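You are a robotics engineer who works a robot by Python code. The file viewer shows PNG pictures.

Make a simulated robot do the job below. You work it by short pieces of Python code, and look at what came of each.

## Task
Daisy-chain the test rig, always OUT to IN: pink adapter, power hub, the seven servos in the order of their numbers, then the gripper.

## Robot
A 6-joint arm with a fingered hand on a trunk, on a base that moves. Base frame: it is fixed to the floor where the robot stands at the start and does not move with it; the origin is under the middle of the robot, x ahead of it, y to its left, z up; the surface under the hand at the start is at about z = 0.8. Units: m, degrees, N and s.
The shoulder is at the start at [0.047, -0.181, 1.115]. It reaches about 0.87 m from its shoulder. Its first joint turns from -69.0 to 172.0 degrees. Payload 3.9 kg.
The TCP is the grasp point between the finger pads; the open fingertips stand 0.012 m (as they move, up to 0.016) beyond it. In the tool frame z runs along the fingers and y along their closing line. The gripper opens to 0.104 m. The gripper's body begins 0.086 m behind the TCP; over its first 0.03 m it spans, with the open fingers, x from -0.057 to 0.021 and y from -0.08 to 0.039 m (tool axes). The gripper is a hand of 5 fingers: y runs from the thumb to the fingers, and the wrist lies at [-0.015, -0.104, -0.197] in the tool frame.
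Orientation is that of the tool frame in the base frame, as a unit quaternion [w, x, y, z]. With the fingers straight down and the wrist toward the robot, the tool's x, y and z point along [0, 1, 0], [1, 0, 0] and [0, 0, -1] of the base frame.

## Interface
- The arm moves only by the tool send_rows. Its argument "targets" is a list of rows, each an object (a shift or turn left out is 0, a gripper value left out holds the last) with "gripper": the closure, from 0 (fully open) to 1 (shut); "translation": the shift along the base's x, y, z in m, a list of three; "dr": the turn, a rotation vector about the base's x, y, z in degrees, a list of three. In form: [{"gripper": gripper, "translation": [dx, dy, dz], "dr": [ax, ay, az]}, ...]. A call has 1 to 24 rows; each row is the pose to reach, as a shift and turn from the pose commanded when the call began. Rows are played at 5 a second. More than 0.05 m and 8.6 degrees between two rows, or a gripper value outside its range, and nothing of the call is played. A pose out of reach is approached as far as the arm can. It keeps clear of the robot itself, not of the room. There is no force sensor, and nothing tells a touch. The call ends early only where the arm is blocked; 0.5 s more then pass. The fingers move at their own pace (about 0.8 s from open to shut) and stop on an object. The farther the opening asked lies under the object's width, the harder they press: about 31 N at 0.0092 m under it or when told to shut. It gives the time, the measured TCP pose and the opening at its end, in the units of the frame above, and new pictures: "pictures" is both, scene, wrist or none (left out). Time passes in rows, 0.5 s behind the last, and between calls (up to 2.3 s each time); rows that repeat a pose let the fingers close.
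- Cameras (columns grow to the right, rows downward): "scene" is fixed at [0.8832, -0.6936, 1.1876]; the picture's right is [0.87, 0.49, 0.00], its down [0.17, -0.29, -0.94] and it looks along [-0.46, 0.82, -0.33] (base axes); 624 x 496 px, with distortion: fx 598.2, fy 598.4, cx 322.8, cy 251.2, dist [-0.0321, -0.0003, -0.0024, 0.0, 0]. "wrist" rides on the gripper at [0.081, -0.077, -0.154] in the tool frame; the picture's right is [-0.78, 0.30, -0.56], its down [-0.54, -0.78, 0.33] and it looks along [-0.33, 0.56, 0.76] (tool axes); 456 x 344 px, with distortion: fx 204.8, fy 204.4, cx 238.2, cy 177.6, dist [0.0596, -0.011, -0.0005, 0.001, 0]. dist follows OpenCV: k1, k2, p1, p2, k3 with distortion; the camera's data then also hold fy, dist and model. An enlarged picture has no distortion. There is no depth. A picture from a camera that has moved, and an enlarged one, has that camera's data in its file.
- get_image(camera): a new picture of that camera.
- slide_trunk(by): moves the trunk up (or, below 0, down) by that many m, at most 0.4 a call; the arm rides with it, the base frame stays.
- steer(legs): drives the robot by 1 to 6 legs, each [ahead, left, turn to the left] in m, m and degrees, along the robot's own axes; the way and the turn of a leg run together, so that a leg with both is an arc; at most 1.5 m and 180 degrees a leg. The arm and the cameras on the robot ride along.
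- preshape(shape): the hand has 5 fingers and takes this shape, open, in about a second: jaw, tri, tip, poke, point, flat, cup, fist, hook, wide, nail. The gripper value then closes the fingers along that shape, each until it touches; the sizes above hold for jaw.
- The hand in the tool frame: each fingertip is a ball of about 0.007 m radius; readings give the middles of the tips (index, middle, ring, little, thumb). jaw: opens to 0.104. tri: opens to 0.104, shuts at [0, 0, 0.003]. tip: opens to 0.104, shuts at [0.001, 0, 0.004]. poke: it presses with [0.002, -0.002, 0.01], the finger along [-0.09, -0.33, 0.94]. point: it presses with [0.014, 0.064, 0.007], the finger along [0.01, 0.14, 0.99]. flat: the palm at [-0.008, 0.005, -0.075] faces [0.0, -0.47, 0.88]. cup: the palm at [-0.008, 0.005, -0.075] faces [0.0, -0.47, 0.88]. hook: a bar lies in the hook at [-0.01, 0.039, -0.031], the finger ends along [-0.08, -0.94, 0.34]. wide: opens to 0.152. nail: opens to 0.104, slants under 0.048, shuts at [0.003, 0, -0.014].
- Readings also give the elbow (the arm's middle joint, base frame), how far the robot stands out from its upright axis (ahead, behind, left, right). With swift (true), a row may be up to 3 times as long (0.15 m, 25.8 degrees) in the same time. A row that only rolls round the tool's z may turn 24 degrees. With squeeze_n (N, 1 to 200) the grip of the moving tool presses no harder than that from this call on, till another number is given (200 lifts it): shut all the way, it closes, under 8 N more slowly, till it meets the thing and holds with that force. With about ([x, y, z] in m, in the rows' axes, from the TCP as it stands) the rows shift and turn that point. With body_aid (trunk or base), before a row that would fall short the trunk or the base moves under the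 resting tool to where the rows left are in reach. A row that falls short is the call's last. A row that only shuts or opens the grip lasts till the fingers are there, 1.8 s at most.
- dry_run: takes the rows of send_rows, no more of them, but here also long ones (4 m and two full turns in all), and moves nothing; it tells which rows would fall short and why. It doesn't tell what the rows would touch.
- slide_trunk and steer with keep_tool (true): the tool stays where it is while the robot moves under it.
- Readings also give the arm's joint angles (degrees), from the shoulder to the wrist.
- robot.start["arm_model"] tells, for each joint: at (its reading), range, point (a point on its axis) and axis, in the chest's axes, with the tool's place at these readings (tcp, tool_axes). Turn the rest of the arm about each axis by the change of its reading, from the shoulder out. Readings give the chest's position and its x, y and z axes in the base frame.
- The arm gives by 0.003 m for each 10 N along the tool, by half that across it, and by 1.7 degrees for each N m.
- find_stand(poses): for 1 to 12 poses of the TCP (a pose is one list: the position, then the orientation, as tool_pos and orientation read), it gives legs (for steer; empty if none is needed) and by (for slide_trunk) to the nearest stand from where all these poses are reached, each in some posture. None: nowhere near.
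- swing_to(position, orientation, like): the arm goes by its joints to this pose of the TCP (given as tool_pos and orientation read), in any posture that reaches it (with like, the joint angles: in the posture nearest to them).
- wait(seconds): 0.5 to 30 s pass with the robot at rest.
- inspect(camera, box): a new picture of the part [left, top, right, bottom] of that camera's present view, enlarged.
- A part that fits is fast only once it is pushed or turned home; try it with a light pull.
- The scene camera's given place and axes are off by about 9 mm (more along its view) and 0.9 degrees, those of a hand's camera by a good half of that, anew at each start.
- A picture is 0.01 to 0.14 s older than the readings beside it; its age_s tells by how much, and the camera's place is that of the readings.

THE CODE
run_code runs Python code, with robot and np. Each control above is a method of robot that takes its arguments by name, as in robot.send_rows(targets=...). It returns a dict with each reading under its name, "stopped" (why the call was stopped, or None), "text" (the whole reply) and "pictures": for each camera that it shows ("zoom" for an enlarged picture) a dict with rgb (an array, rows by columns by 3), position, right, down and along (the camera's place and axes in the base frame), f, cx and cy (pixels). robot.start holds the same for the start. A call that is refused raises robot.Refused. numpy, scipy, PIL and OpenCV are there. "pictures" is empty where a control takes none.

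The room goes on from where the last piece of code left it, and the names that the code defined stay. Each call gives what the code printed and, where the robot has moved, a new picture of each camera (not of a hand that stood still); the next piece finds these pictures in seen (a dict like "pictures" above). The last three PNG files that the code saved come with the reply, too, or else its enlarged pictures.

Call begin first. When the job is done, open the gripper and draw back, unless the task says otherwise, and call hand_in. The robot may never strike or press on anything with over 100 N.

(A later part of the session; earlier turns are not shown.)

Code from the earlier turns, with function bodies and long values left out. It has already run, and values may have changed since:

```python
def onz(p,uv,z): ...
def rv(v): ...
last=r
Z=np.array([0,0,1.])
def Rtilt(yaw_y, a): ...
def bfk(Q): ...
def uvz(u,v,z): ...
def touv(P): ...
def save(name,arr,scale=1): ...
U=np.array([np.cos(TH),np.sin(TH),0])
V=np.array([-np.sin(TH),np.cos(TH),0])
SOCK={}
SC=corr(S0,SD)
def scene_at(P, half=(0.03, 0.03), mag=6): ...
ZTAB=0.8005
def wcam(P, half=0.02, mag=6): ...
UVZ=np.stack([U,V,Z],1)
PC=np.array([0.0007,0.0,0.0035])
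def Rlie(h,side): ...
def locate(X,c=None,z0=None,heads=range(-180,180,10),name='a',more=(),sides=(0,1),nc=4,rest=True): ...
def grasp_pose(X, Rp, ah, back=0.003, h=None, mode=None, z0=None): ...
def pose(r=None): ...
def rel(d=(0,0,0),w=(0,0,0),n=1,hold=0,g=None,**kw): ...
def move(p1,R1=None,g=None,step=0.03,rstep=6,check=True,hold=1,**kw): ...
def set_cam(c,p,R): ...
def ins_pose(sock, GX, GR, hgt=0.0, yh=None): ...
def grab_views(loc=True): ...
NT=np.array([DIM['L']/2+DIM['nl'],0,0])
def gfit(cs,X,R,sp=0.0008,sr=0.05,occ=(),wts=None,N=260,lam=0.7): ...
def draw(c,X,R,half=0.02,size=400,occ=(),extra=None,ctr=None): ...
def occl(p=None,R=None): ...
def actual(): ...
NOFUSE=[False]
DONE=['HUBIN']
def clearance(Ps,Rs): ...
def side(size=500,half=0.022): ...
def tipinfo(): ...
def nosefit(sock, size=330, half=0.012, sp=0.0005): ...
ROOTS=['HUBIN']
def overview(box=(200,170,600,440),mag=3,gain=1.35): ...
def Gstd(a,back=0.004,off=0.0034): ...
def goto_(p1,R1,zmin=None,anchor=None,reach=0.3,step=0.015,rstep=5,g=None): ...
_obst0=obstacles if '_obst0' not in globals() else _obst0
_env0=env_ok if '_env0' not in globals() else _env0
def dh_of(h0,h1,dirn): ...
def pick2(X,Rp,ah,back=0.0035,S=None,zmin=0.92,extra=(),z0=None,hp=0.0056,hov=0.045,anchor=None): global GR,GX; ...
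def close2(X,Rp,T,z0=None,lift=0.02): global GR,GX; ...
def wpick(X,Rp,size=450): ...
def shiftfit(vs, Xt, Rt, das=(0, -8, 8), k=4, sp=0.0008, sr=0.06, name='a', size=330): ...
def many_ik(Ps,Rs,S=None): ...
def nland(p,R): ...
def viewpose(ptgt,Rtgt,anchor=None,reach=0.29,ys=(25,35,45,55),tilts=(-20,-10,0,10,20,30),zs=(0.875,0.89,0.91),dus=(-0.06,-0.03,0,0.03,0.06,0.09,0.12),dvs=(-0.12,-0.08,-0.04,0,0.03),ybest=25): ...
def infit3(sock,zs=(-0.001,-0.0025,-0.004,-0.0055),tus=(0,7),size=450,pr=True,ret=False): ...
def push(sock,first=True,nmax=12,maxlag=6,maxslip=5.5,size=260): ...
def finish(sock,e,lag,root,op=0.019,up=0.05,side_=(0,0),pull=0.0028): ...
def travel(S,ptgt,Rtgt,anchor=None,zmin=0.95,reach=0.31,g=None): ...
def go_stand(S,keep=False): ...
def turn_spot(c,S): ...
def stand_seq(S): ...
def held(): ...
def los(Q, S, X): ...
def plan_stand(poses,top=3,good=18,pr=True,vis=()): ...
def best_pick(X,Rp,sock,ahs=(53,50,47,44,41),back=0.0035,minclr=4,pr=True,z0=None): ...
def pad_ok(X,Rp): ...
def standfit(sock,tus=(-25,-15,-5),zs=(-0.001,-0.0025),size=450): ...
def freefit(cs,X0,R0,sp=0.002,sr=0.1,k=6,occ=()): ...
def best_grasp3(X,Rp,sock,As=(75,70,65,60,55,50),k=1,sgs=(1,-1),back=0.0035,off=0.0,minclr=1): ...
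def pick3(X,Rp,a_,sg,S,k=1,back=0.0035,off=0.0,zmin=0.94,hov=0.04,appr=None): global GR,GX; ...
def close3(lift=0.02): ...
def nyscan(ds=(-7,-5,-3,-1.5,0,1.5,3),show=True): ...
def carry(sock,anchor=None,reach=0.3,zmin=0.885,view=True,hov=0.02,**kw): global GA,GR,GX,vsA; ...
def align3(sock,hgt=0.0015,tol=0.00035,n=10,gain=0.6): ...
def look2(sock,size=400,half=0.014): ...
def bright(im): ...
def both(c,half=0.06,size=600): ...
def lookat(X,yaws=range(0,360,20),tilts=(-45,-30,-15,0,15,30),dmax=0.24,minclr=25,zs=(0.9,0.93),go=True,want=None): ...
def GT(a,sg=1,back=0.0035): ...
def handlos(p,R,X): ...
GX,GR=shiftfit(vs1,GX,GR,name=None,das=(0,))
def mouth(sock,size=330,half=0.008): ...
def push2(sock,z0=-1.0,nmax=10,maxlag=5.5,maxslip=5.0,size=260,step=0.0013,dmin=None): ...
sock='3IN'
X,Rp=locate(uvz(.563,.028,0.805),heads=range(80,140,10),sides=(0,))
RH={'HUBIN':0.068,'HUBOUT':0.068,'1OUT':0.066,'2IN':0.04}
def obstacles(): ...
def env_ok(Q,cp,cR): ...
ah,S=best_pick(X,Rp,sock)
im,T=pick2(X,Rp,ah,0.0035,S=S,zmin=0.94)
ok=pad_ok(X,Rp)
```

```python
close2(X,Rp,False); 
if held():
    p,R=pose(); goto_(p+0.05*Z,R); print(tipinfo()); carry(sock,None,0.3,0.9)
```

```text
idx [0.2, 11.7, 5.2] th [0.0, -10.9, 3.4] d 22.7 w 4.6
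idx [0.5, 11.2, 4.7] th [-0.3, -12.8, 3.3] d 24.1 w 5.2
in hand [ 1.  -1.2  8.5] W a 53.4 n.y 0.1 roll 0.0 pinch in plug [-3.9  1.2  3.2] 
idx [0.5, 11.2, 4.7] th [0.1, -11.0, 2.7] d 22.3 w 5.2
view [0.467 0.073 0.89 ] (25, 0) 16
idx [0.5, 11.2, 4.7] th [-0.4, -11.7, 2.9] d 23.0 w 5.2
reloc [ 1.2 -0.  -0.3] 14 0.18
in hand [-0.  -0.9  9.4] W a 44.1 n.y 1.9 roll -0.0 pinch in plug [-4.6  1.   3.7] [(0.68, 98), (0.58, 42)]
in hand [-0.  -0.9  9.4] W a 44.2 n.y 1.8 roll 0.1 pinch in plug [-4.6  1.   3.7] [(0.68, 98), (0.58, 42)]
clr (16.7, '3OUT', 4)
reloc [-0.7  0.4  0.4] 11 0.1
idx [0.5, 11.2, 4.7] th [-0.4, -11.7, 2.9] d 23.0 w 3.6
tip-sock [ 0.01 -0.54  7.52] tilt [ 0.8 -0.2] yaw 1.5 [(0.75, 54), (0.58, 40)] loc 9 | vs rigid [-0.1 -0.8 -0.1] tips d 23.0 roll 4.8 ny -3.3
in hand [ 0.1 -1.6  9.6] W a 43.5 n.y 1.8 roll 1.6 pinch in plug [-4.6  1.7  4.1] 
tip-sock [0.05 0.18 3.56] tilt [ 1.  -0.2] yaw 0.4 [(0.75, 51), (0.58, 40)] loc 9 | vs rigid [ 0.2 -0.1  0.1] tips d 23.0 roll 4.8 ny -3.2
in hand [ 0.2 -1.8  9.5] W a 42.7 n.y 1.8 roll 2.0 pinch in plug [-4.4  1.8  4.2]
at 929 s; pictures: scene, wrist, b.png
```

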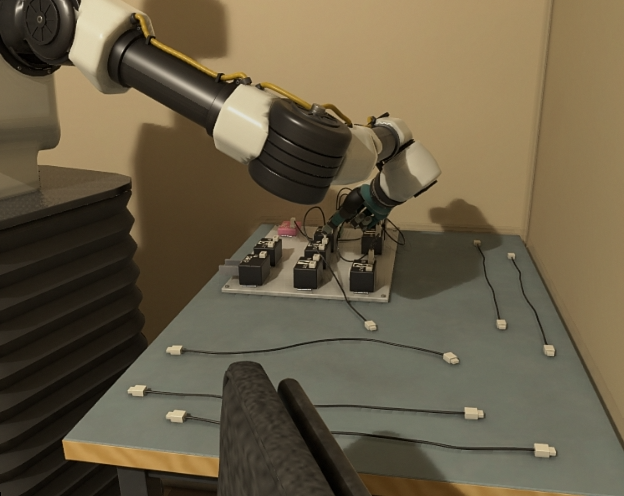

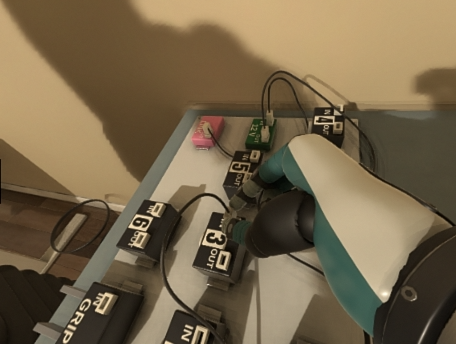

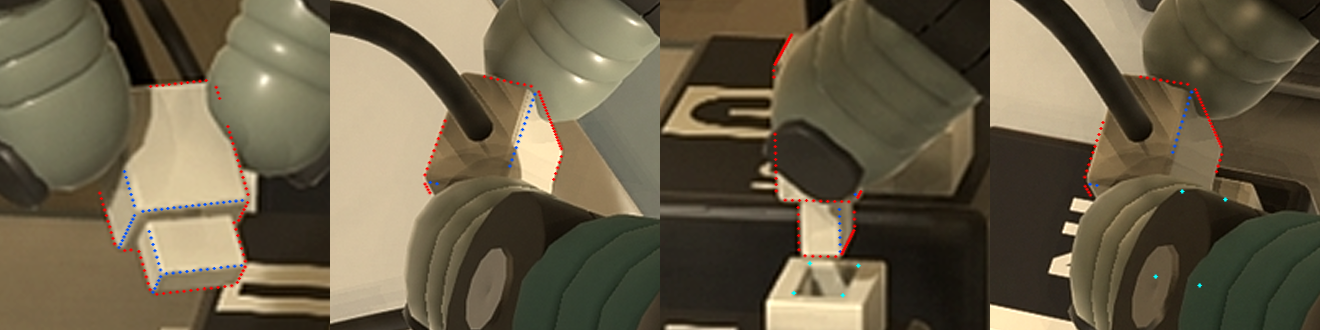

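```python
def touch(sock,bias=0.0,n=3,step=0.0011,hgt=0.0012):
    NOFUSE[0]=False; S0=SOCK[sock].copy(); SOCK[sock]=S0+bias*V
    try: e=align3(sock,hgt)
    finally: SOCK[sock]=S0
    ims=[mouth(sock)]; print('nose',np.round(nosefit(sock)[:2],2)); NOFUSE[0]=True; e=e*1000; e[1]+=bias*1000
    for k in range(n+2):
        rel(-step*Z-uvz(np.clip(0.5*e[0],-.4,.4),np.clip(0.4*(e[1]-bias*1000),-.3,.3),0)/1000,n=2,hold=1); im,e,lag,t,tilt,dd=infit3(sock,zs=(0.0005,-0.0007,-0.0018),tus=(0,),size=330); ims.append(mouth(sock))
        if e[2]<-1.3 or lag[2]>1.8: break
    save('a',np.hstack(ims[-4:]+[im[:330]])); return e,lag,t
move(*ins_pose(sock,GX,GR,0.003),step=0.004,rstep=3); e,lag,t=touch(sock)
```

```text
[0.72 0.79 3.51]; [ 0.1  -0.65  2.01]; [ 0.21 -0.63  2.02]; [0.37 0.47 1.56]; [0.29 0.42 1.47]; [-0.5   0.25  1.05]; [-0.21 -0.67  1.3 ]; [-0.15  0.29  0.96]; 
nose [-0.19 -0.02]
rigid [0.3 0.2 0.6] lag [0.3 0.  0.7] d 23.0 | fit [-0.1  0.4  0.6] tilt [-0.  1.] yaw -1 [0.72, 0.58]
rigid [-0.  -0.  -0.6] lag [ 0.2 -0.1  0.7] d 23.0 | fit [-0.3  0.2 -0.6] tilt [-0. -0.] yaw -1 [0.65, 0.59]
rigid [-0.   0.  -1.3] lag [ 0.2 -0.1  1.1] d 21.8 | fit [-0.3  0.4 -0.7] tilt [-1.  2.] yaw -2 [0.62, 0.58]
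rigid [-0.1  0.7 -2.3] lag [0.1 0.6 1.1] d 22.8 | fit [-0.   0.5 -1.2] tilt [1. 1.] yaw -0 [0.65, 0.55]
at 938 s; pictures: scene, wrist, a.png
```

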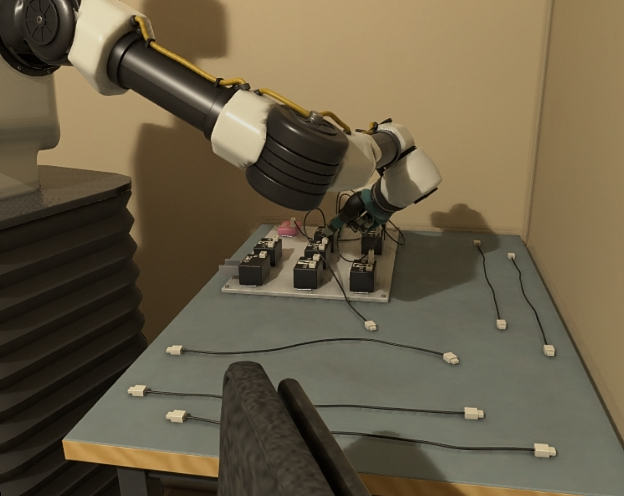

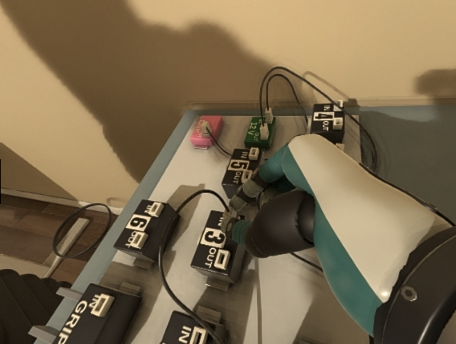

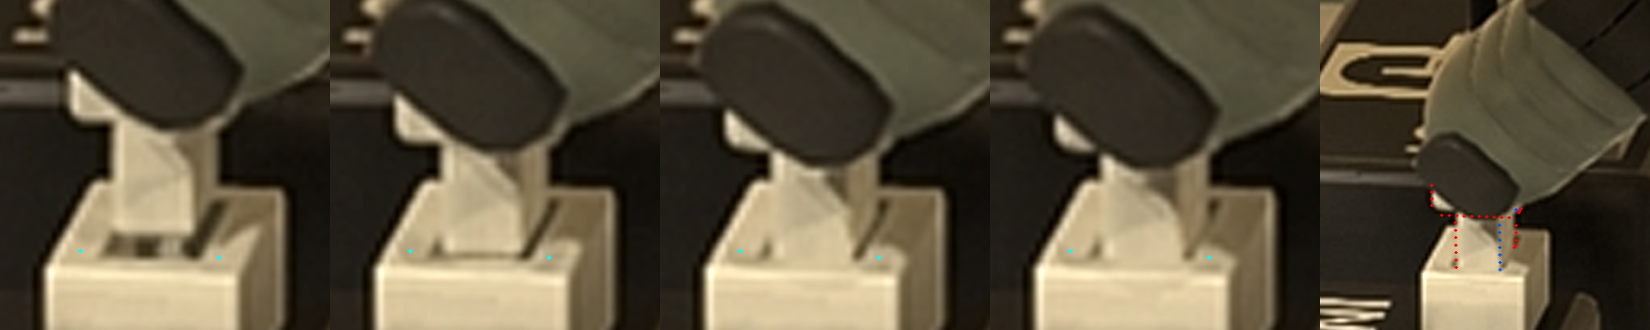

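```python
def steps(sock,n=2,step=0.0011,d=(0,0),z=-1.0):
    ims=[]
    for k in range(n):
        rel(-step*Z+uvz(*d,0)/1000*(k==0),n=2,hold=1); im,e,lag,t,tilt,dd=infit3(sock,zs=(z/1000+0.0005,z/1000-0.0007,z/1000-0.0018),tus=(0,),size=330); ims.append(mouth(sock)); z=t[2]
    save('a',np.hstack(ims+[im[:330],im[330:]])); return e,lag,t
e,lag,t=steps(sock,2,d=(0,-0.3))
```

```text
rigid [ 0.6  0.1 -2.5] lag [0.8 0.3 2. ] d 22.8 | fit [-0.   0.5 -1.6] tilt [-1.  0.] yaw -0 [0.62, 0.63]
rigid [ 0.1  0.4 -3.8] lag [0.2 0.5 1.9] d 22.8 | fit [-0.1  0.5 -2.7] tilt [ 0. -0.] yaw -0 [0.62, 0.62]
at 940 s; pictures: scene, wrist, a.png
```

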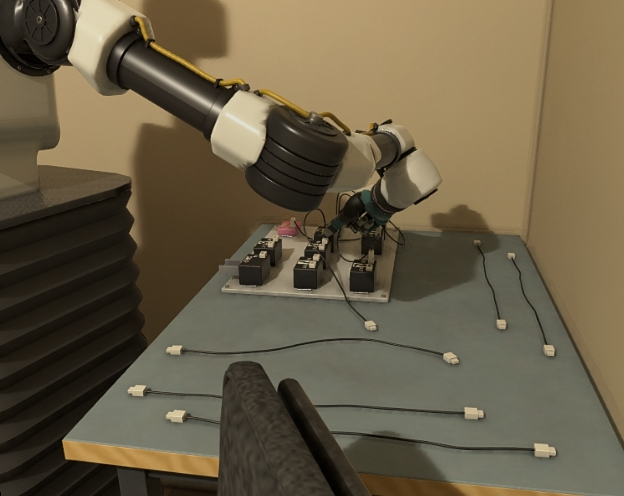

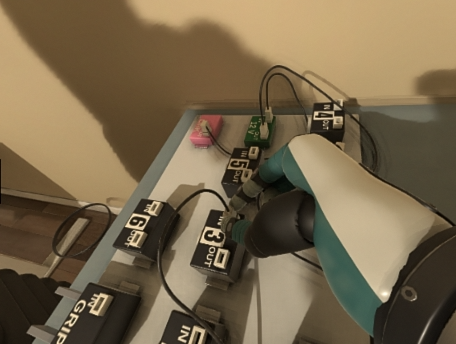

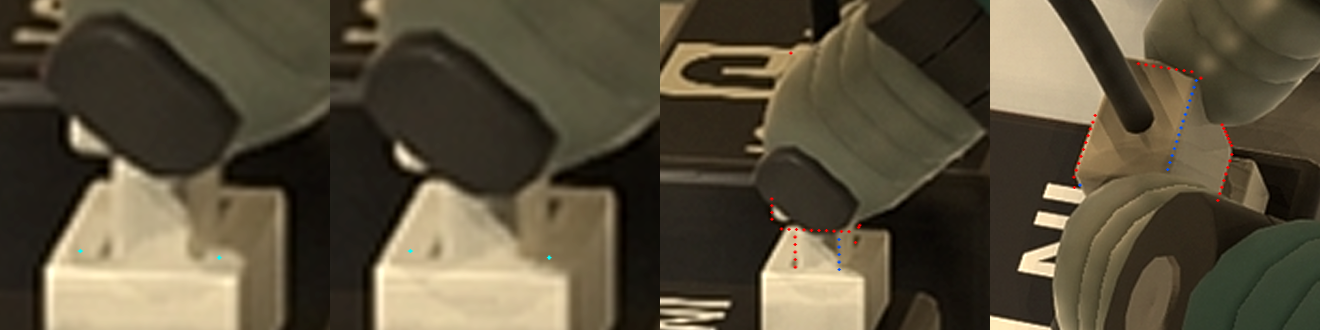

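```python
e,lag,home=push2(sock,z0=-2.0,maxslip=5.5)
```

```text
rigid [ 0.8  0.1 -4.2] lag [1.  0.3 2.8] d 22.8 | fit [-0.1  0.5 -3.4] tilt [-2.  1.] yaw -0 [0.63, 0.65]
rigid [ 0.9  0.3 -5.2] lag [1.3 0.4 3.1] d 22.8 | fit [-0.6  0.7 -4.7] tilt [-3. -1.] yaw -1 [0.64, 0.66]
rigid [ 0.2  0.4 -5.4] lag [1.  0.6 4.1] d 22.8 | fit [-0.5  0.7 -4.8] tilt [-1. -1.] yaw -1 [0.61, 0.67]
rigid [-0.2  0.  -7.8] lag [0.7 0.4 3. ] d 22.8 | fit [-0.2  0.5 -6.6] tilt [0. 1.] yaw -0 [0.65, 0.66]
rigid [ 0.1  0.  -8.2] lag [1.  0.3 4. ] d 22.8 | fit [-0.4  0.5 -6.7] tilt [-1. -0.] yaw -1 [0.64, 0.69]
home 2
at 944 s; pictures: scene, wrist, a.png
```

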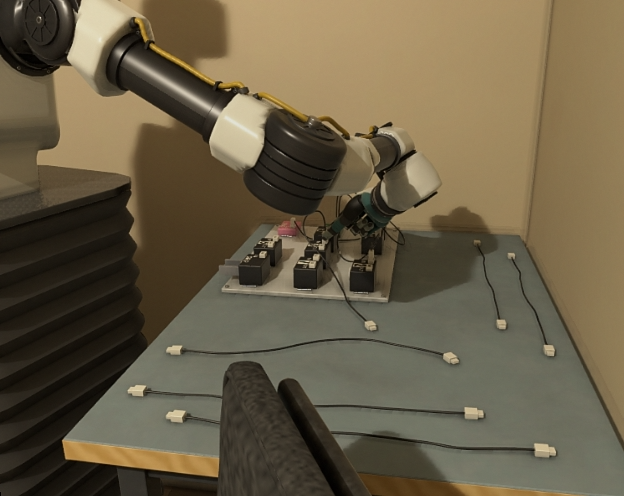

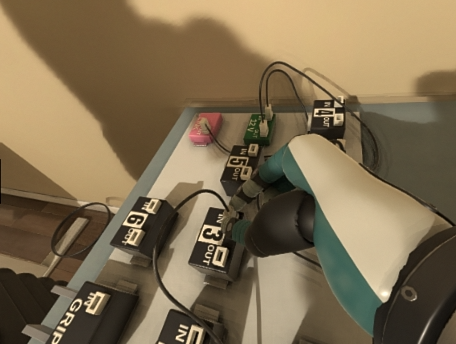

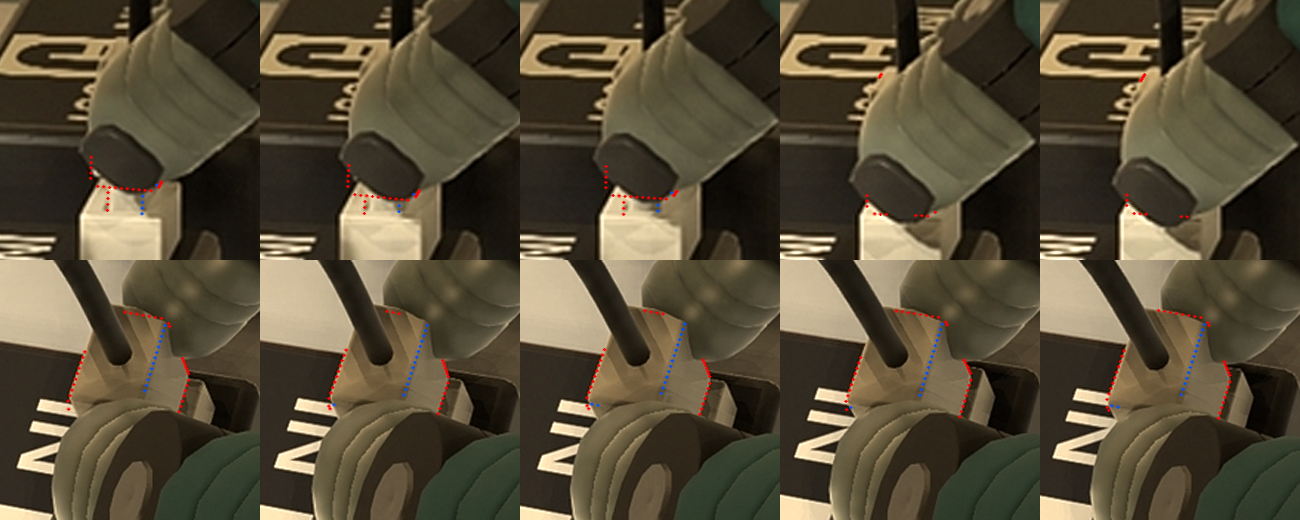

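```python
RH['3IN']=0.055; finish(sock,e,lag,True,up=0.05,side_=(0.02,0)); print(DONE); save('a',overview((200,170,520,400),3.5))
```

```text
rigid [-0.4 -0.5 -5.5] lag [-0.3 -0.4 -1.3] d 22.6 | fit [-0.   0.3 -6.3] tilt [1. 3.] yaw 0 [0.6, 0.65]
3IN tip [-0.19 -0.29 -5.68] tilt [ 0.3 -1.1] [(0.72, 87), (0.6, 86)]
['HUBIN', 'LINKOUT', 'HUBOUT', '1IN', '1OUT', '2IN', '3IN']
at 950 s; pictures: scene, wrist, b.png, a.png
```

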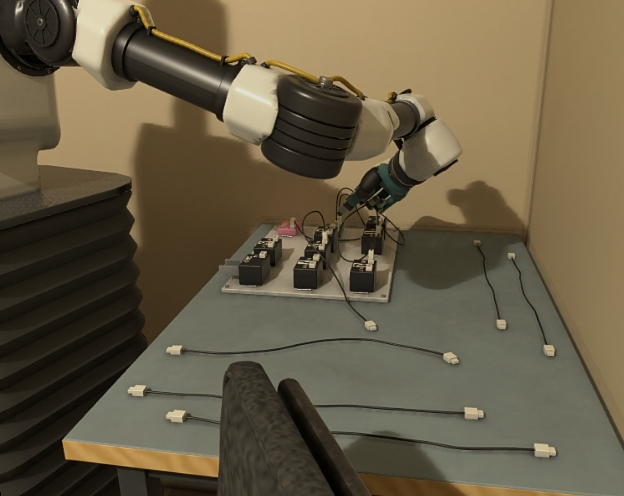

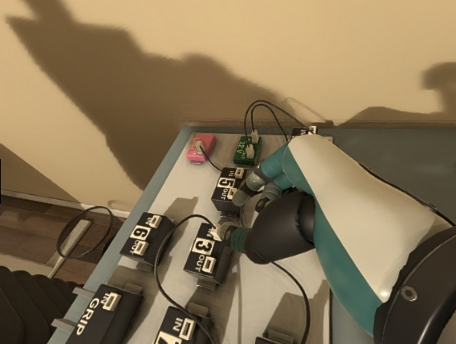

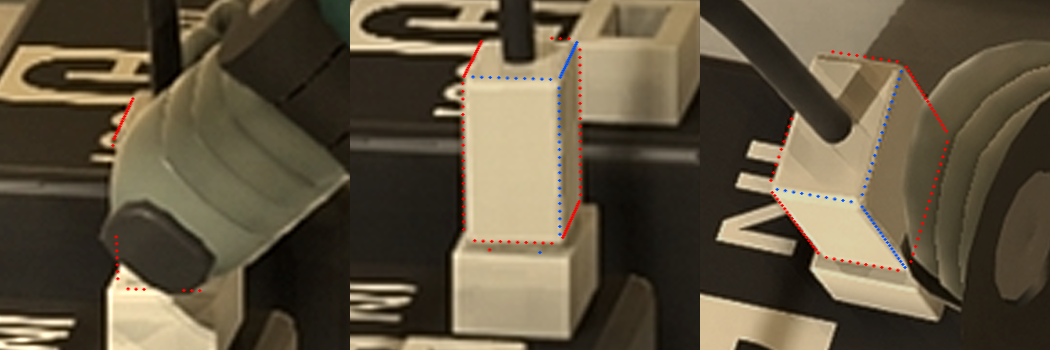

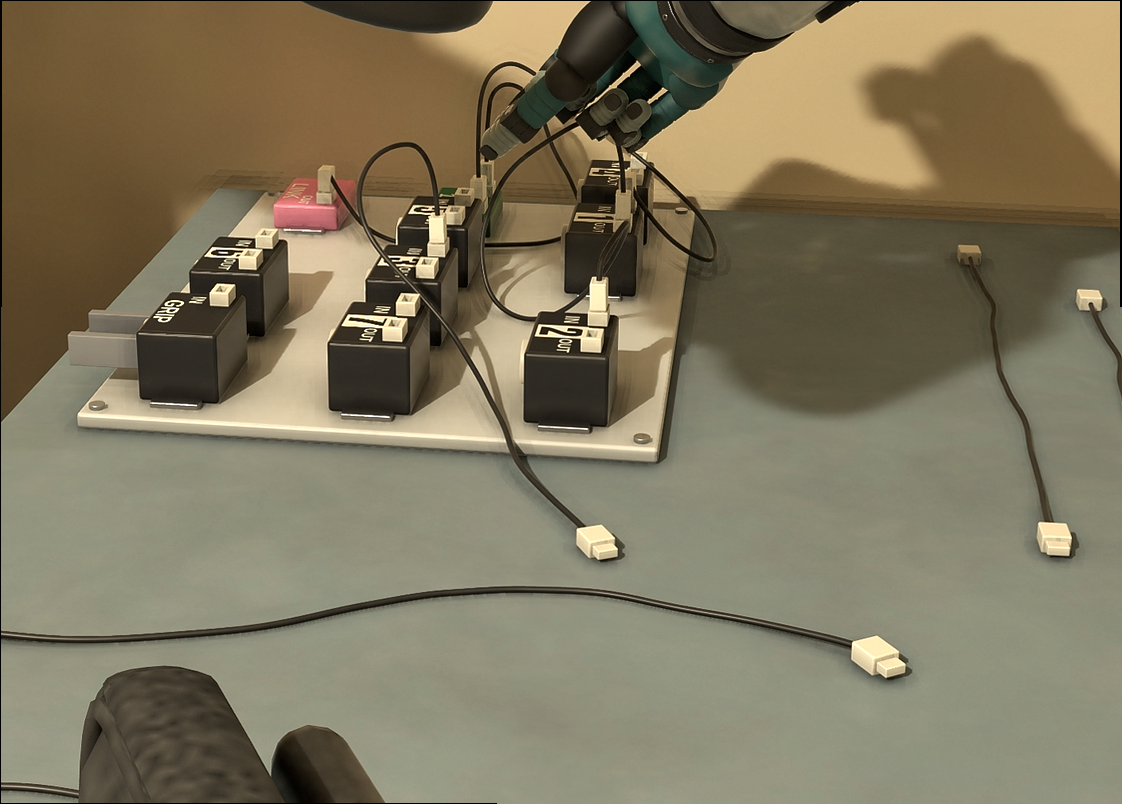

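```python
sock='2OUT'; c=onz(SC,[(370.5,325)],0.8045)[0]; X,Rp=locate(c,heads=range(-90,0,10),sides=(0,))
ah,S=best_pick(X,Rp,sock)
for h in (-90,-75,-45,-30,-10):
    for dv in (0,-0.03):
        print(h,dv,[clearance(*[[x] for x in grasp_pose(X+dv*V,Rlie(h,0),a,0.0035,h=0.0074)]) for a in (53,48)])
```

```text
plug [ 0.5084 -0.1826  0.8046] head -61.6 up [ 0.01 -0.02  1.  ] score 1.14 iou 0.89 next [(1.1, 0, -62), (0.47, 0, -46), (0.43, 0, -46)]
53 (4.2, '7', 31) [-0.042 -0.213 94.9    0.1  ] -99 [[0, 0, 0, 0, 0, 0], [0, 0, 0, 0, 0, 0]]
50 (4.5, '7', 31) [-0.045 -0.218 95.     0.2  ] 21 [[-21, 22, 92, -39, -81, 44], [-1, 58, 59, 118, -77, -45]]
-90 0 [(-1.0, '7', 31), (1.3, '7', 31)]
-90 -0.03 [(-8.9, '7', 31), (-2.8, '7IN', 31)]
-75 0 [(-23.3, '7', 31), (-7.4, '7', 31)]
-75 -0.03 [(-23.3, '7', 31), (-7.4, '7', 31)]
-45 0 [(17.2, 'G', 31), (21.3, 'table', 5)]
-45 -0.03 [(19.1, 'table', 5), (21.3, 'table', 5)]
-30 0 [(19.1, 'table', 5), (21.3, 'table', 5)]
-30 -0.03 [(19.1, 'table', 5), (21.3, 'table', 5)]
-10 0 [(19.1, 'table', 5), (21.3, 'table', 5)]
-10 -0.03 [(19.1, 'table', 5), (21.3, 'table', 5)]
at 950 s; pictures: a.png
```

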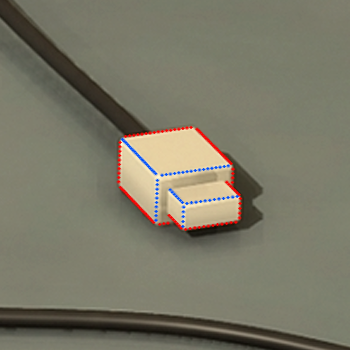

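```python
DH=[0]
def grasp_pose(X,Rp,ah,back=0.003,h=None,mode=None,z0=None):
    z0=ZTAB if z0 is None else z0
    n=Rp[:,0]; R=Rtilt(np.degrees(np.arctan2(n[1],n[0]))+90+DH[0],ah); c=X-n*back
    if h is not None: c[2]=z0+h
    return c-R@PC,R
DH[0]=3; ah,S=best_pick(X,Rp,sock,ahs=(52,51,50))
im,T=pick2(X,Rp,ah,0.0035,S=S,zmin=0.95); ok=pad_ok(X,Rp); print(ok); save('a',np.hstack([im,side(350,0.03)])); DH[0]=0
```

```text
52 clr (0.1, 'G', 31)
51 clr (0.9, 'G', 31)
50 clr (2.2, 'G', 31)
Traceback (most recent call last):
  File "code260", line 8, in <module>
    im,T=pick2(X,Rp,ah,0.0035,S=S,zmin=0.95); ok=pad_ok(X,Rp); print(ok); save('a',np.hstack([im,side(350,0.03)])); DH[0]=0
         ~~~~~^^^^^^^^^^^^^^^^^^^^^^^^^^^^^^
  File "code188", line 4, in pick2
    pk,Rk=grasp_pose(X,Rp,ah,back,h=hp+(0.001 if T else 0),z0=z0); pk=pk+0.001*Rk[:,1]; g=gval(0.018 if T else 0.021)
          ~~~~~~~~~~^^^^^^^^^^^^^^^^^^^^^^^^^^^^^^^^^^^^^^^^^^^^^
  File "code260", line 4, in grasp_pose
    n=Rp[:,0]; R=Rtilt(np.degrees(np.arctan2(n[1],n[0]))+90+DH[0],ah); c=X-n*back
                 ~~~~~^^^^^^^^^^^^^^^^^^^^^^^^^^^^^^^^^^^^^^^^^^^^^^^
  File "code4", line 57, in Rtilt
    y=hd(yaw_y); n=np.cross(y,Z); a=np.radians(a)
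                                    ~~~~~~~~~~^^^
TypeError: loop of ufunc does not support argument 0 of type NoneType which has no callable radians method
at 950 s; pictures: none, as the robot has not moved
```

```python
for dh in (-1,0,1,2,8,12,16):
    DH[0]=dh; print(dh,[clearance(*[[x] for x in grasp_pose(X,Rp,a,0.0035,h=0.0074)])[:2] for a in (52,50,48,46,44)])
DH[0]=0
```

```text
-1 [(1.8, '7'), (2.5, '7'), (4.7, '7'), (7.9, '7'), (12.0, '7')]
0 [(4.0, '7'), (4.5, '7'), (6.4, '7'), (9.5, '7'), (13.2, '7')]
1 [(4.1, 'G'), (6.0, 'G'), (8.2, '7'), (11.0, '7'), (14.5, '7')]
2 [(2.0, 'G'), (4.1, 'G'), (7.5, 'G'), (11.8, 'G'), (15.9, '7')]
8 [(-4.9, 'G'), (-1.8, 'G'), (2.9, 'G'), (8.4, 'G'), (14.3, 'G')]
12 [(2.8, 'G'), (5.4, 'G'), (9.3, 'G'), (14.1, 'G'), (19.5, 'G')]
16 [(15.0, 'G'), (17.0, 'G'), (20.0, 'G'), (22.2, 'table'), (23.0, 'table')]
at 950 s; pictures: none, as the robot has not moved
```

```python
DH[0]=1; ah,S=best_pick(X,Rp,sock,ahs=(50,49))
im,T=pick2(X,Rp,ah,0.0035,S=S,zmin=0.95,hov=0.05); ok=pad_ok(X,Rp); print(ok); save('a',np.hstack([im,side(350,0.03)])); DH[0]=0
```

```text
50 (6.0, 'G', 31) [-0.045 -0.218 95.     0.2  ] 21 [[-21, 22, 92, -39, -81, 44], [-1, 58, 59, 118, -77, -45]]
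clr (5.7, '7', 31)
ride [0.48 0.08 0.97] -> [0.48 0.07 1.09]
stand [-0.042 -0.213 94.9    0.2  ]
hand corr [ 0.4 -0.4  1.8] [(62, 68)]
hand corr [-0.7 -0.9 -0.2] [(63, 63)]
hand corr [ 0.1 -0.2  0.8] [(60, 60)]
final off [0.5 0.3 1.8]
PC in plug [-3.5  1.6  3.3]
True
at 961 s; pictures: scene, wrist, a.png
```

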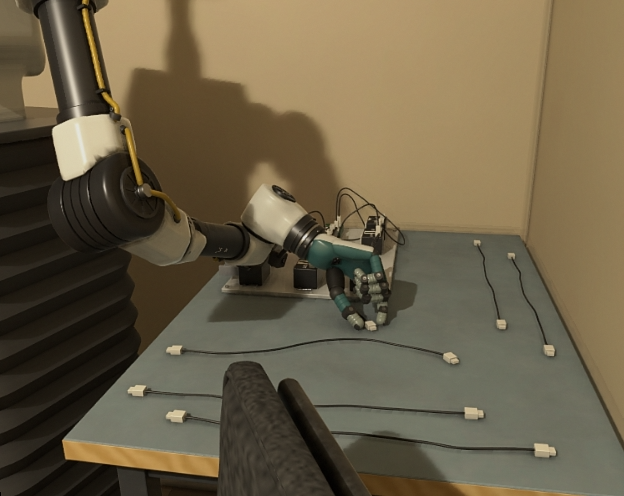

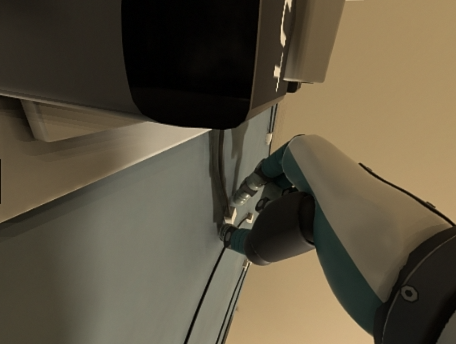

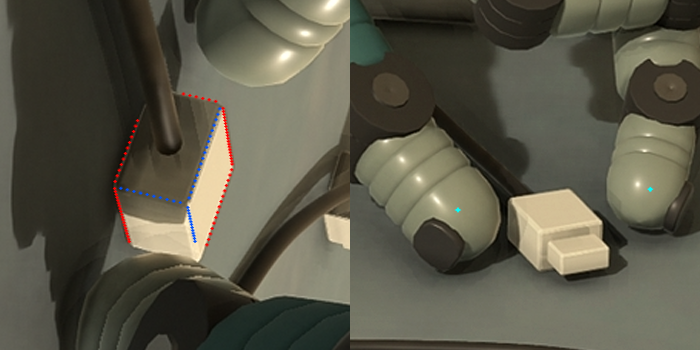

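```python
close2(X,Rp,False,lift=0.02)
if held():
    rel(0.04*Z,n=4,hold=1); print(tipinfo()); vs=grab_views(); GX,GR=shiftfit(vs,GX,GR,name='a',size=450)
```

```text
idx [0.5, 11.5, 4.8] th [0.4, -9.9, 3.3] d 21.5 w 4.2
idx [1.4, 11.6, 5.3] th [-0.1, -12.2, 2.7] d 24.0 w 4.3
in hand [ 1.  -1.2  8.3] W a 49.6 n.y -0.9 roll 0.0 pinch in plug [-3.5  1.1  3.3] 
idx [1.4, 11.6, 5.3] th [-0.1, -12.2, 2.7] d 24.0 w 4.3
reloc [ 0.2  0.1 -0.5] 2 0.06
in hand [ 0.9 -1.1  9.3] W a 49.1 n.y -1.3 roll 1.6 pinch in plug [-4.2  0.9  4. ] [(0.62, 92), (0.61, 44)]
in hand [ 0.9 -1.2  9.3] W a 49.0 n.y -1.4 roll 1.5 pinch in plug [-4.3  0.9  4. ] [(0.62, 92), (0.61, 44)]
at 965 s; pictures: scene, wrist, a.png
```

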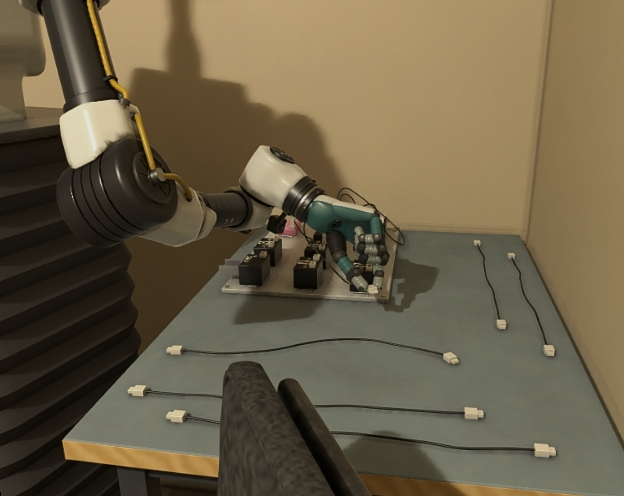

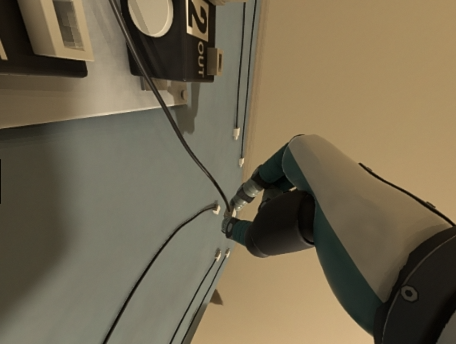

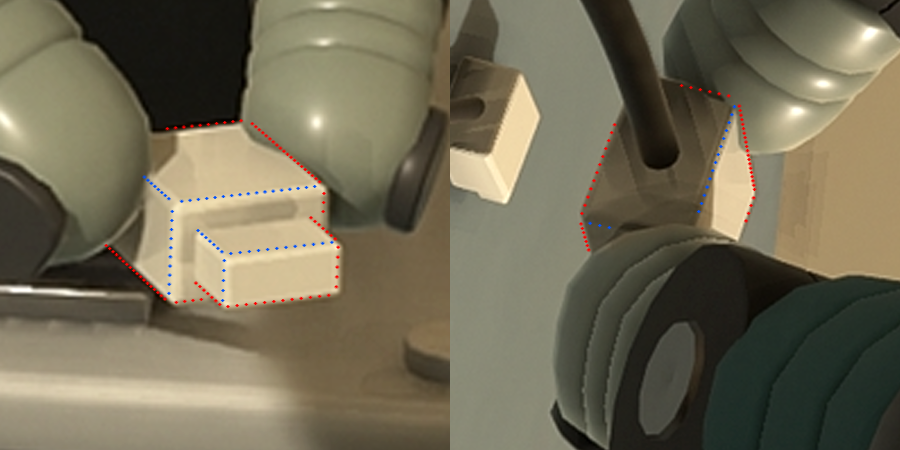

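```python
anchor=SOCK['3IN']+0.03*Z
p,R=pose(); goto_(p+uvz(0,0.03,0.03),R); carry(sock,anchor,0.28,0.89)
```

```text
view [ 0.502 -0.058  0.89 ] (25, 30) 22
idx [1.4, 11.6, 5.3] th [-0.1, -12.2, 2.7] d 24.0 w 4.3
reloc [0.8 0.5 0.7] 4 0.1
in hand [ 0.8 -1.3  9.5] W a 48.5 n.y 0.8 roll 2.2 pinch in plug [-4.4  1.2  4. ] [(0.68, 98), (0.62, 42)]
in hand [ 0.8 -1.3  9.4] W a 48.7 n.y 0.8 roll 2.1 pinch in plug [-4.4  1.2  4. ] [(0.68, 99), (0.62, 42)]
clr (7.4, '2INplug', 0)
reloc [-1.3 -0.5 -0.9] 12 0.15
idx [1.4, 11.6, 5.3] th [-0.1, -12.2, 2.7] d 24.0 w 4.3
tip-sock [-0.62  0.45  8.  ] tilt [ 0.3 -0.1] yaw -3.1 [(0.68, 59), (0.64, 46)] loc 9 | vs rigid [-0.2  0.3  0.2] tips d 24.0 roll 6.8 ny -3.1
in hand [ 1.2 -1.   9.6] W a 48.1 n.y 0.8 roll -0.8 pinch in plug [-4.2  1.1  4.4] 
tip-sock [ 1.47 -0.25  3.68] tilt [ 0.3 -0. ] yaw -0.8 [(0.65, 59), (0.65, 45)] loc 8 | vs rigid [ 0.  0. -0.] tips d 24.0 roll 6.9 ny -3.1
in hand [ 1.2 -1.   9.6] W a 48.0 n.y 0.8 roll -1.7 pinch in plug [-4.2  1.2  4.4]
at 977 s; pictures: scene, wrist, b.png
```

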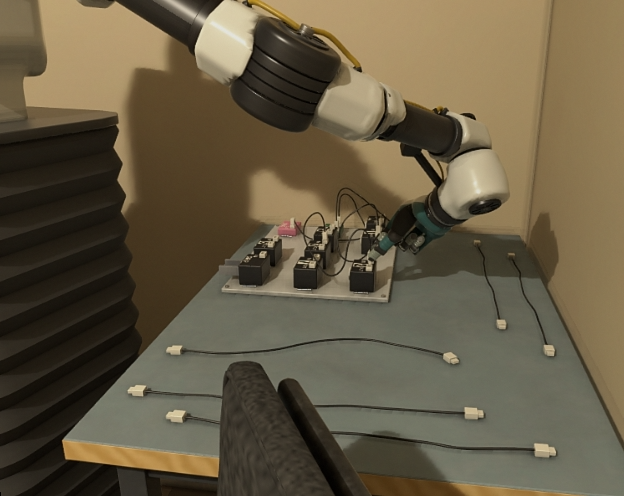

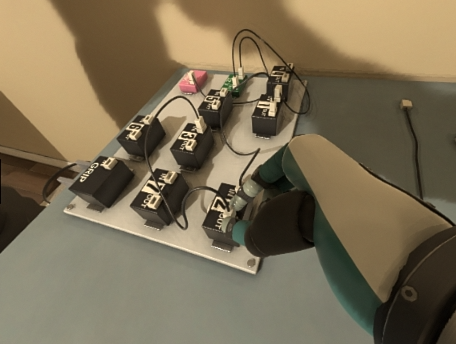

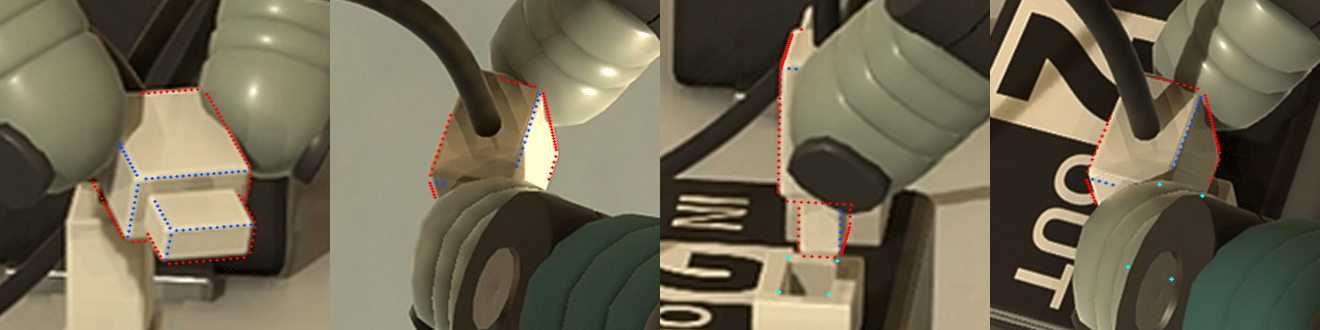

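```python
move(*ins_pose(sock,GX,GR,0.003),step=0.004,rstep=3); e,lag,t=touch(sock)
```

```text
[-0.18 -0.39  3.82]; [0.22 0.58 2.03]; [-0.38 -0.1   1.82]; [ 0.24 -0.2   1.03]; 
nose [0.15 0.35]
rigid [-0.5  0.4  0.2] lag [-0.6  0.5  0.3] d 22.4 | fit [0.1 0.6 0.8] tilt [1. 1.] yaw -0 [0.73, 0.64]
rigid [ 0.  -0.1 -0.7] lag [-0.4  0.1  0.4] d 22.4 | fit [0.1 0.5 0.1] tilt [-1.  1.] yaw 0 [0.72, 0.66]
rigid [ 0.5  0.4 -1.5] lag [0.1 0.6 0.8] d 21.6 | fit [ 0.1  0.4 -0.1] tilt [-2.  0.] yaw -0 [0.71, 0.63]
at 982 s; pictures: scene, wrist, a.png
```

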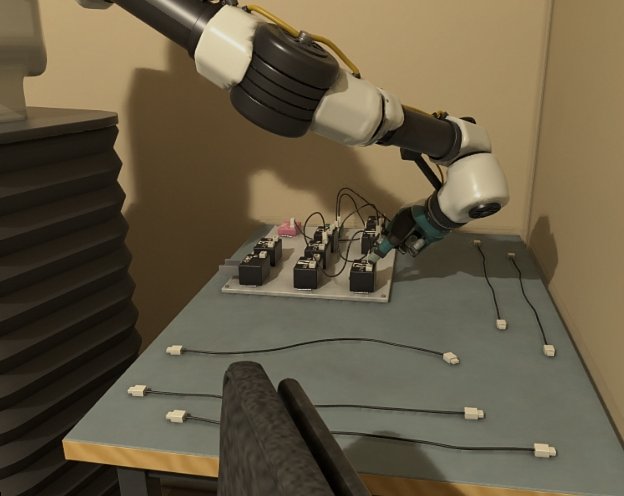

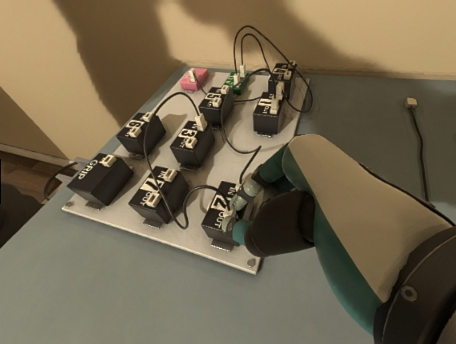

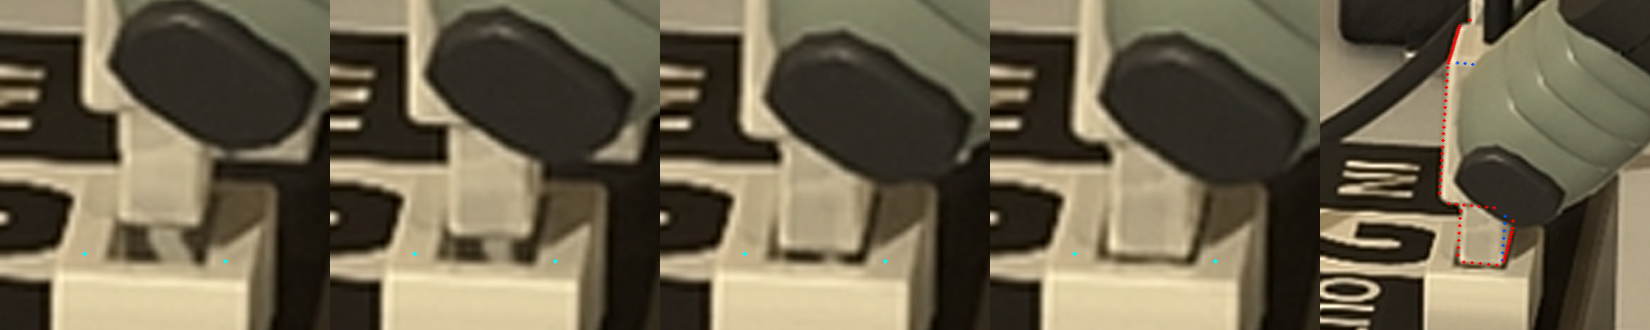

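```python
e,lag,t=steps(sock,2,step=0.0004,d=(-0.2,-0.9),z=-0.3)
```

```text
rigid [ 0.5 -0.5 -1.8] lag [0.3 0.6 0.9] d 21.2 | fit [ 0.   0.4 -0.5] tilt [-1.  1.] yaw -1 [0.69, 0.65]
rigid [ 0.3 -0.4 -1.8] lag [0.1 0.7 1.2] d 21.2 | fit [-0.   0.5 -0.9] tilt [-0.  1.] yaw -1 [0.7, 0.67]
at 984 s; pictures: scene, wrist, a.png
```

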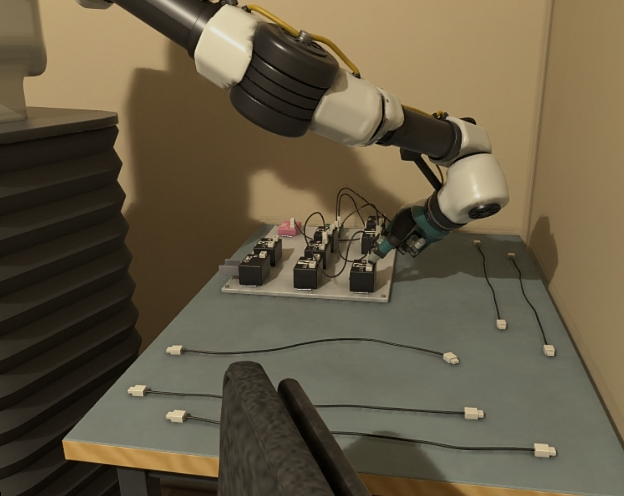

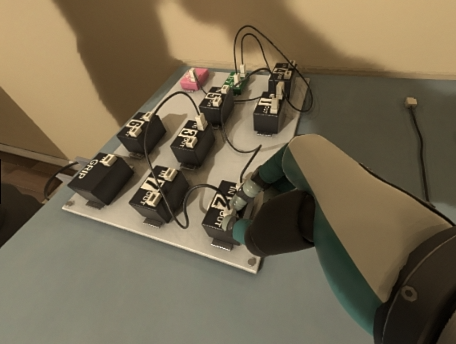

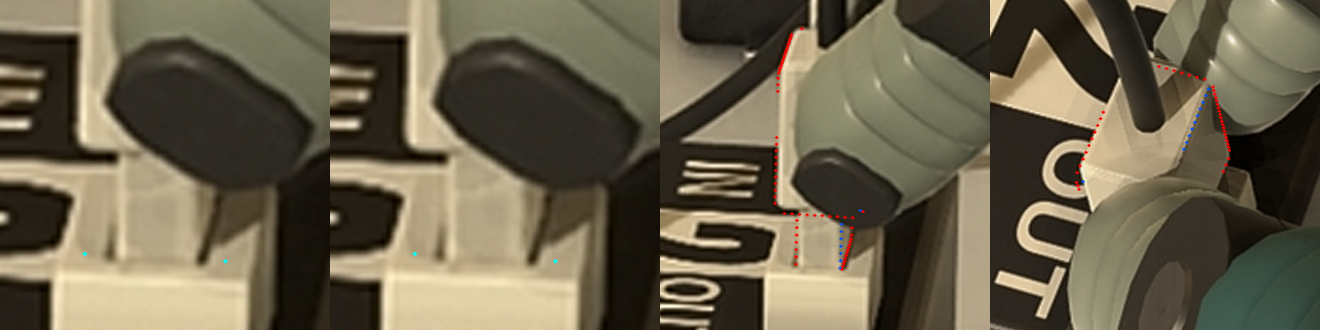

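```python
e,lag,t=steps(sock,2,step=0.0011,z=-0.8)
```

```text
rigid [ 0.4 -0.4 -2.6] lag [0.2 0.7 1.6] d 21.2 | fit [ 0.   0.5 -0.8] tilt [-1.  1.] yaw -1 [0.66, 0.65]
rigid [ 0.8 -0.1 -3.6] lag [0.6 0.9 1.7] d 20.6 | fit [ 0.   0.4 -0.9] tilt [-2. -1.] yaw -2 [0.69, 0.65]
at 986 s; pictures: scene, wrist, a.png
```

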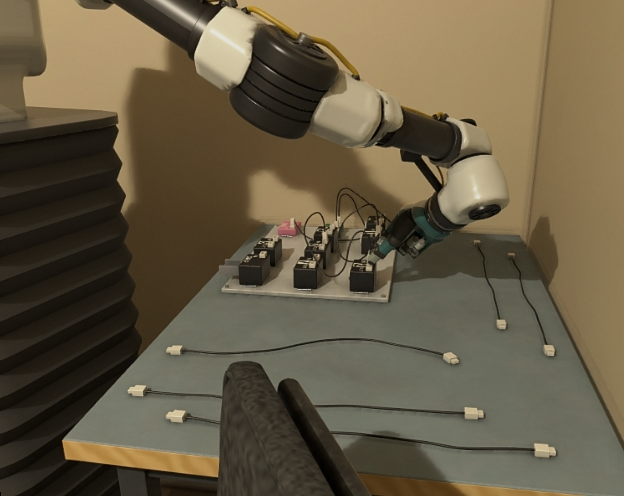

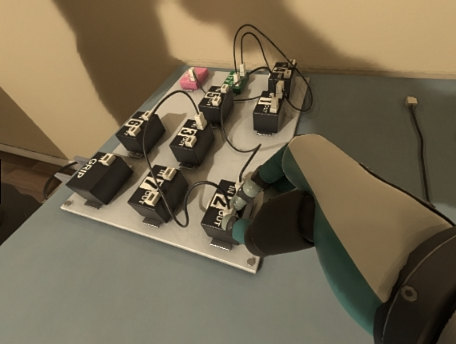

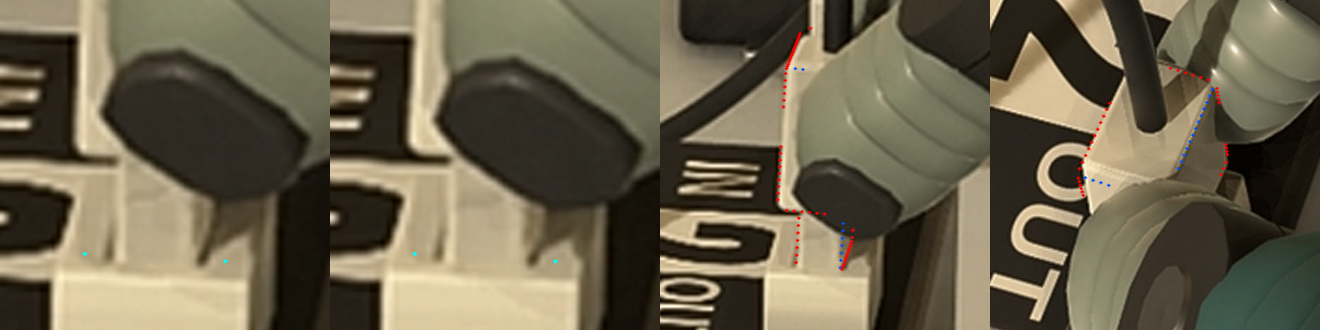

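```python
e,lag,t=steps(sock,2,step=0.0011,d=(-0.5,0),z=-1.0)
```

```text
rigid [ 0.5  0.5 -4.4] lag [0.9 1.6 2. ] d 22.0 | fit [ 0.1  0.1 -1.4] tilt [-2.  2.] yaw -1 [0.64, 0.63]
rigid [ 0.7  0.2 -4.2] lag [1.  1.3 3.3] d 21.7 | fit [ 0.2  0.2 -1.3] tilt [-2.  2.] yaw -1 [0.62, 0.61]
at 987 s; pictures: scene, wrist, a.png
```

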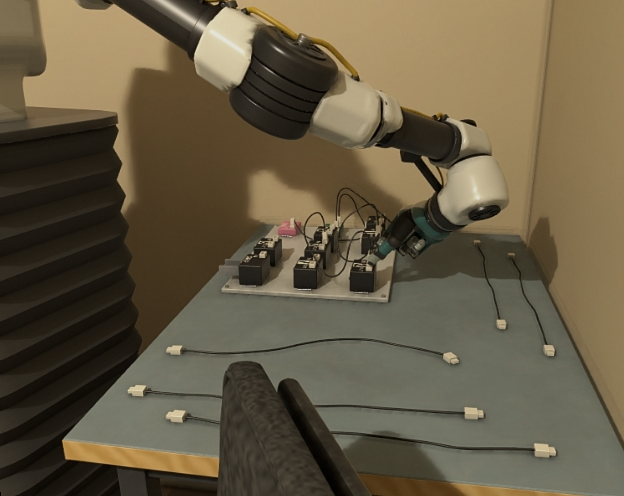

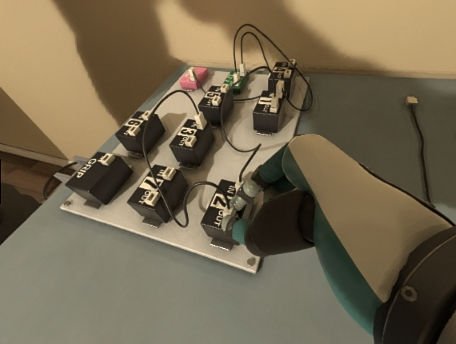

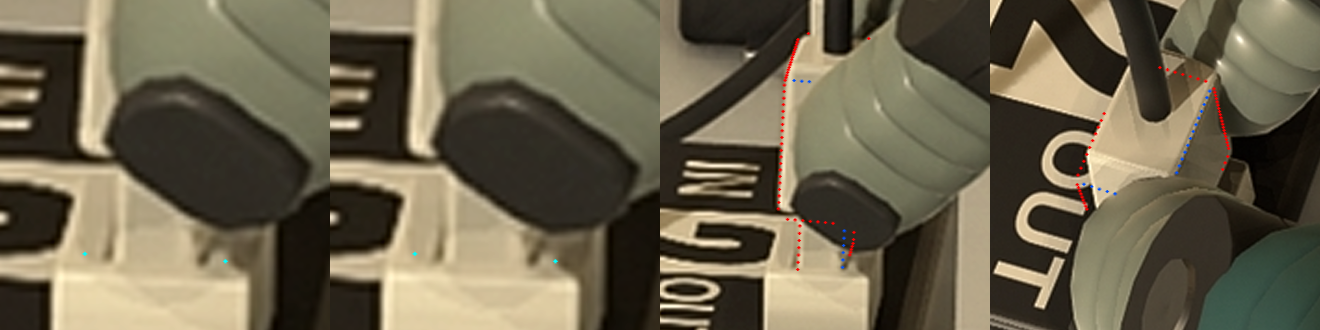

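```python
def infit4(sock,zs=(-0.001,-0.0025),tvs=(-7,-3,1,5),tus=(0,),size=330,pr=True):
    p,R=actual(); R0=np.stack([-Z,V,np.cross(-Z,V)],1); c=SOCK[sock]+Z*0.008; w=set_cam(wcam([c],0.02),p,R); s=scene_at([c],(0.02,0.022))
    oc=occl(p,R)+[(SOCK[sock]-0.005*Z-0.007*V,SOCK[sock]-0.005*Z+0.003*V,0.005)]; out=[]
    for z in zs:
        for tv in tvs:
            for tu in tus:
                R1=rv(np.radians(-tu*V+tv*U))@R0; X1=SOCK[sock]+z*Z-R1@NT
                X,Rp,q=gfit([s,w],X1,R1,np.array([0.0005,0.0003,0.0004]),np.array([0.025,0.04,0.025]),oc,N=100); e=touv(X+Rp@NT-SOCK[sock])*1000
                out.append((sum((a-0.3)*b for a,b in q)-(np.maximum(np.abs(e[:2])-0.35,0)**2).sum()*8,X,Rp,q))
    out.sort(key=lambda x:-x[0]); sc,X,Rp,q=out[0]; t=touv(X+Rp@NT-SOCK[sock])*1000; wd=touv(Rp[:,1]); wd*=np.sign(wd[1]); tilt=np.degrees(touv(Rp[:,0])[:2])
    e=touv(p+R@GX+R@GR@NT-SOCK[sock])*1000; lag=touv(p-pose()[0])*1000; f=np.array(last['fingertips']); dd=np.linalg.norm(f[0]-f[4])*1000
    if pr: print('rigid',e.round(1),'lag',lag.round(1),'d %.1f'%dd,'| fit',t.round(1),'tilt',tilt.round(0),'yaw %.0f'%np.degrees(-wd[0]),[a for a,b in q],[(round(o[0]),round(np.degrees(touv(o[2][:,0])[1])),round(touv(o[1]+o[2]@NT-SOCK[sock])[2]*1000,1)) for o in out[:3]] if pr==2 else '')
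    return np.vstack([draw(s,X,Rp,0.015,size,occ=oc,ctr=c),draw(w,X,Rp,0.014,size,occ=oc,ctr=c+0.004*Z)]),e,lag,t,tilt,dd
ims=[]; o=infit4(sock,pr=2); ims.append(o[0])
rel(uvz(-0.0003,-0.0014,0.0004),n=2,hold=1); o=infit4(sock,pr=2); ims.append(o[0]); save('a',np.hstack(ims+[np.vstack([mouth(sock),side(330)])]))
```

```text
rigid [ 0.7  0.2 -4.2] lag [1.  1.3 3.3] d 21.7 | fit [ 0.1  0.2 -1.7] tilt [-2. -3.] yaw -1 [0.66, 0.7] [(33, -3, np.float64(-1.7)), (32, -6, np.float64(-2.0)), (32, -4, np.float64(-2.1))]
rigid [ 0.8 -1.1 -4.3] lag [1.4 1.4 2.8] d 21.5 | fit [ 0.1  0.3 -2.1] tilt [-3.  3.] yaw -2 [0.65, 0.71] [(33, 3, np.float64(-2.1)), (33, 2, np.float64(-2.2)), (32, 1, np.float64(-2.5))]
at 988 s; pictures: scene, wrist, a.png
```

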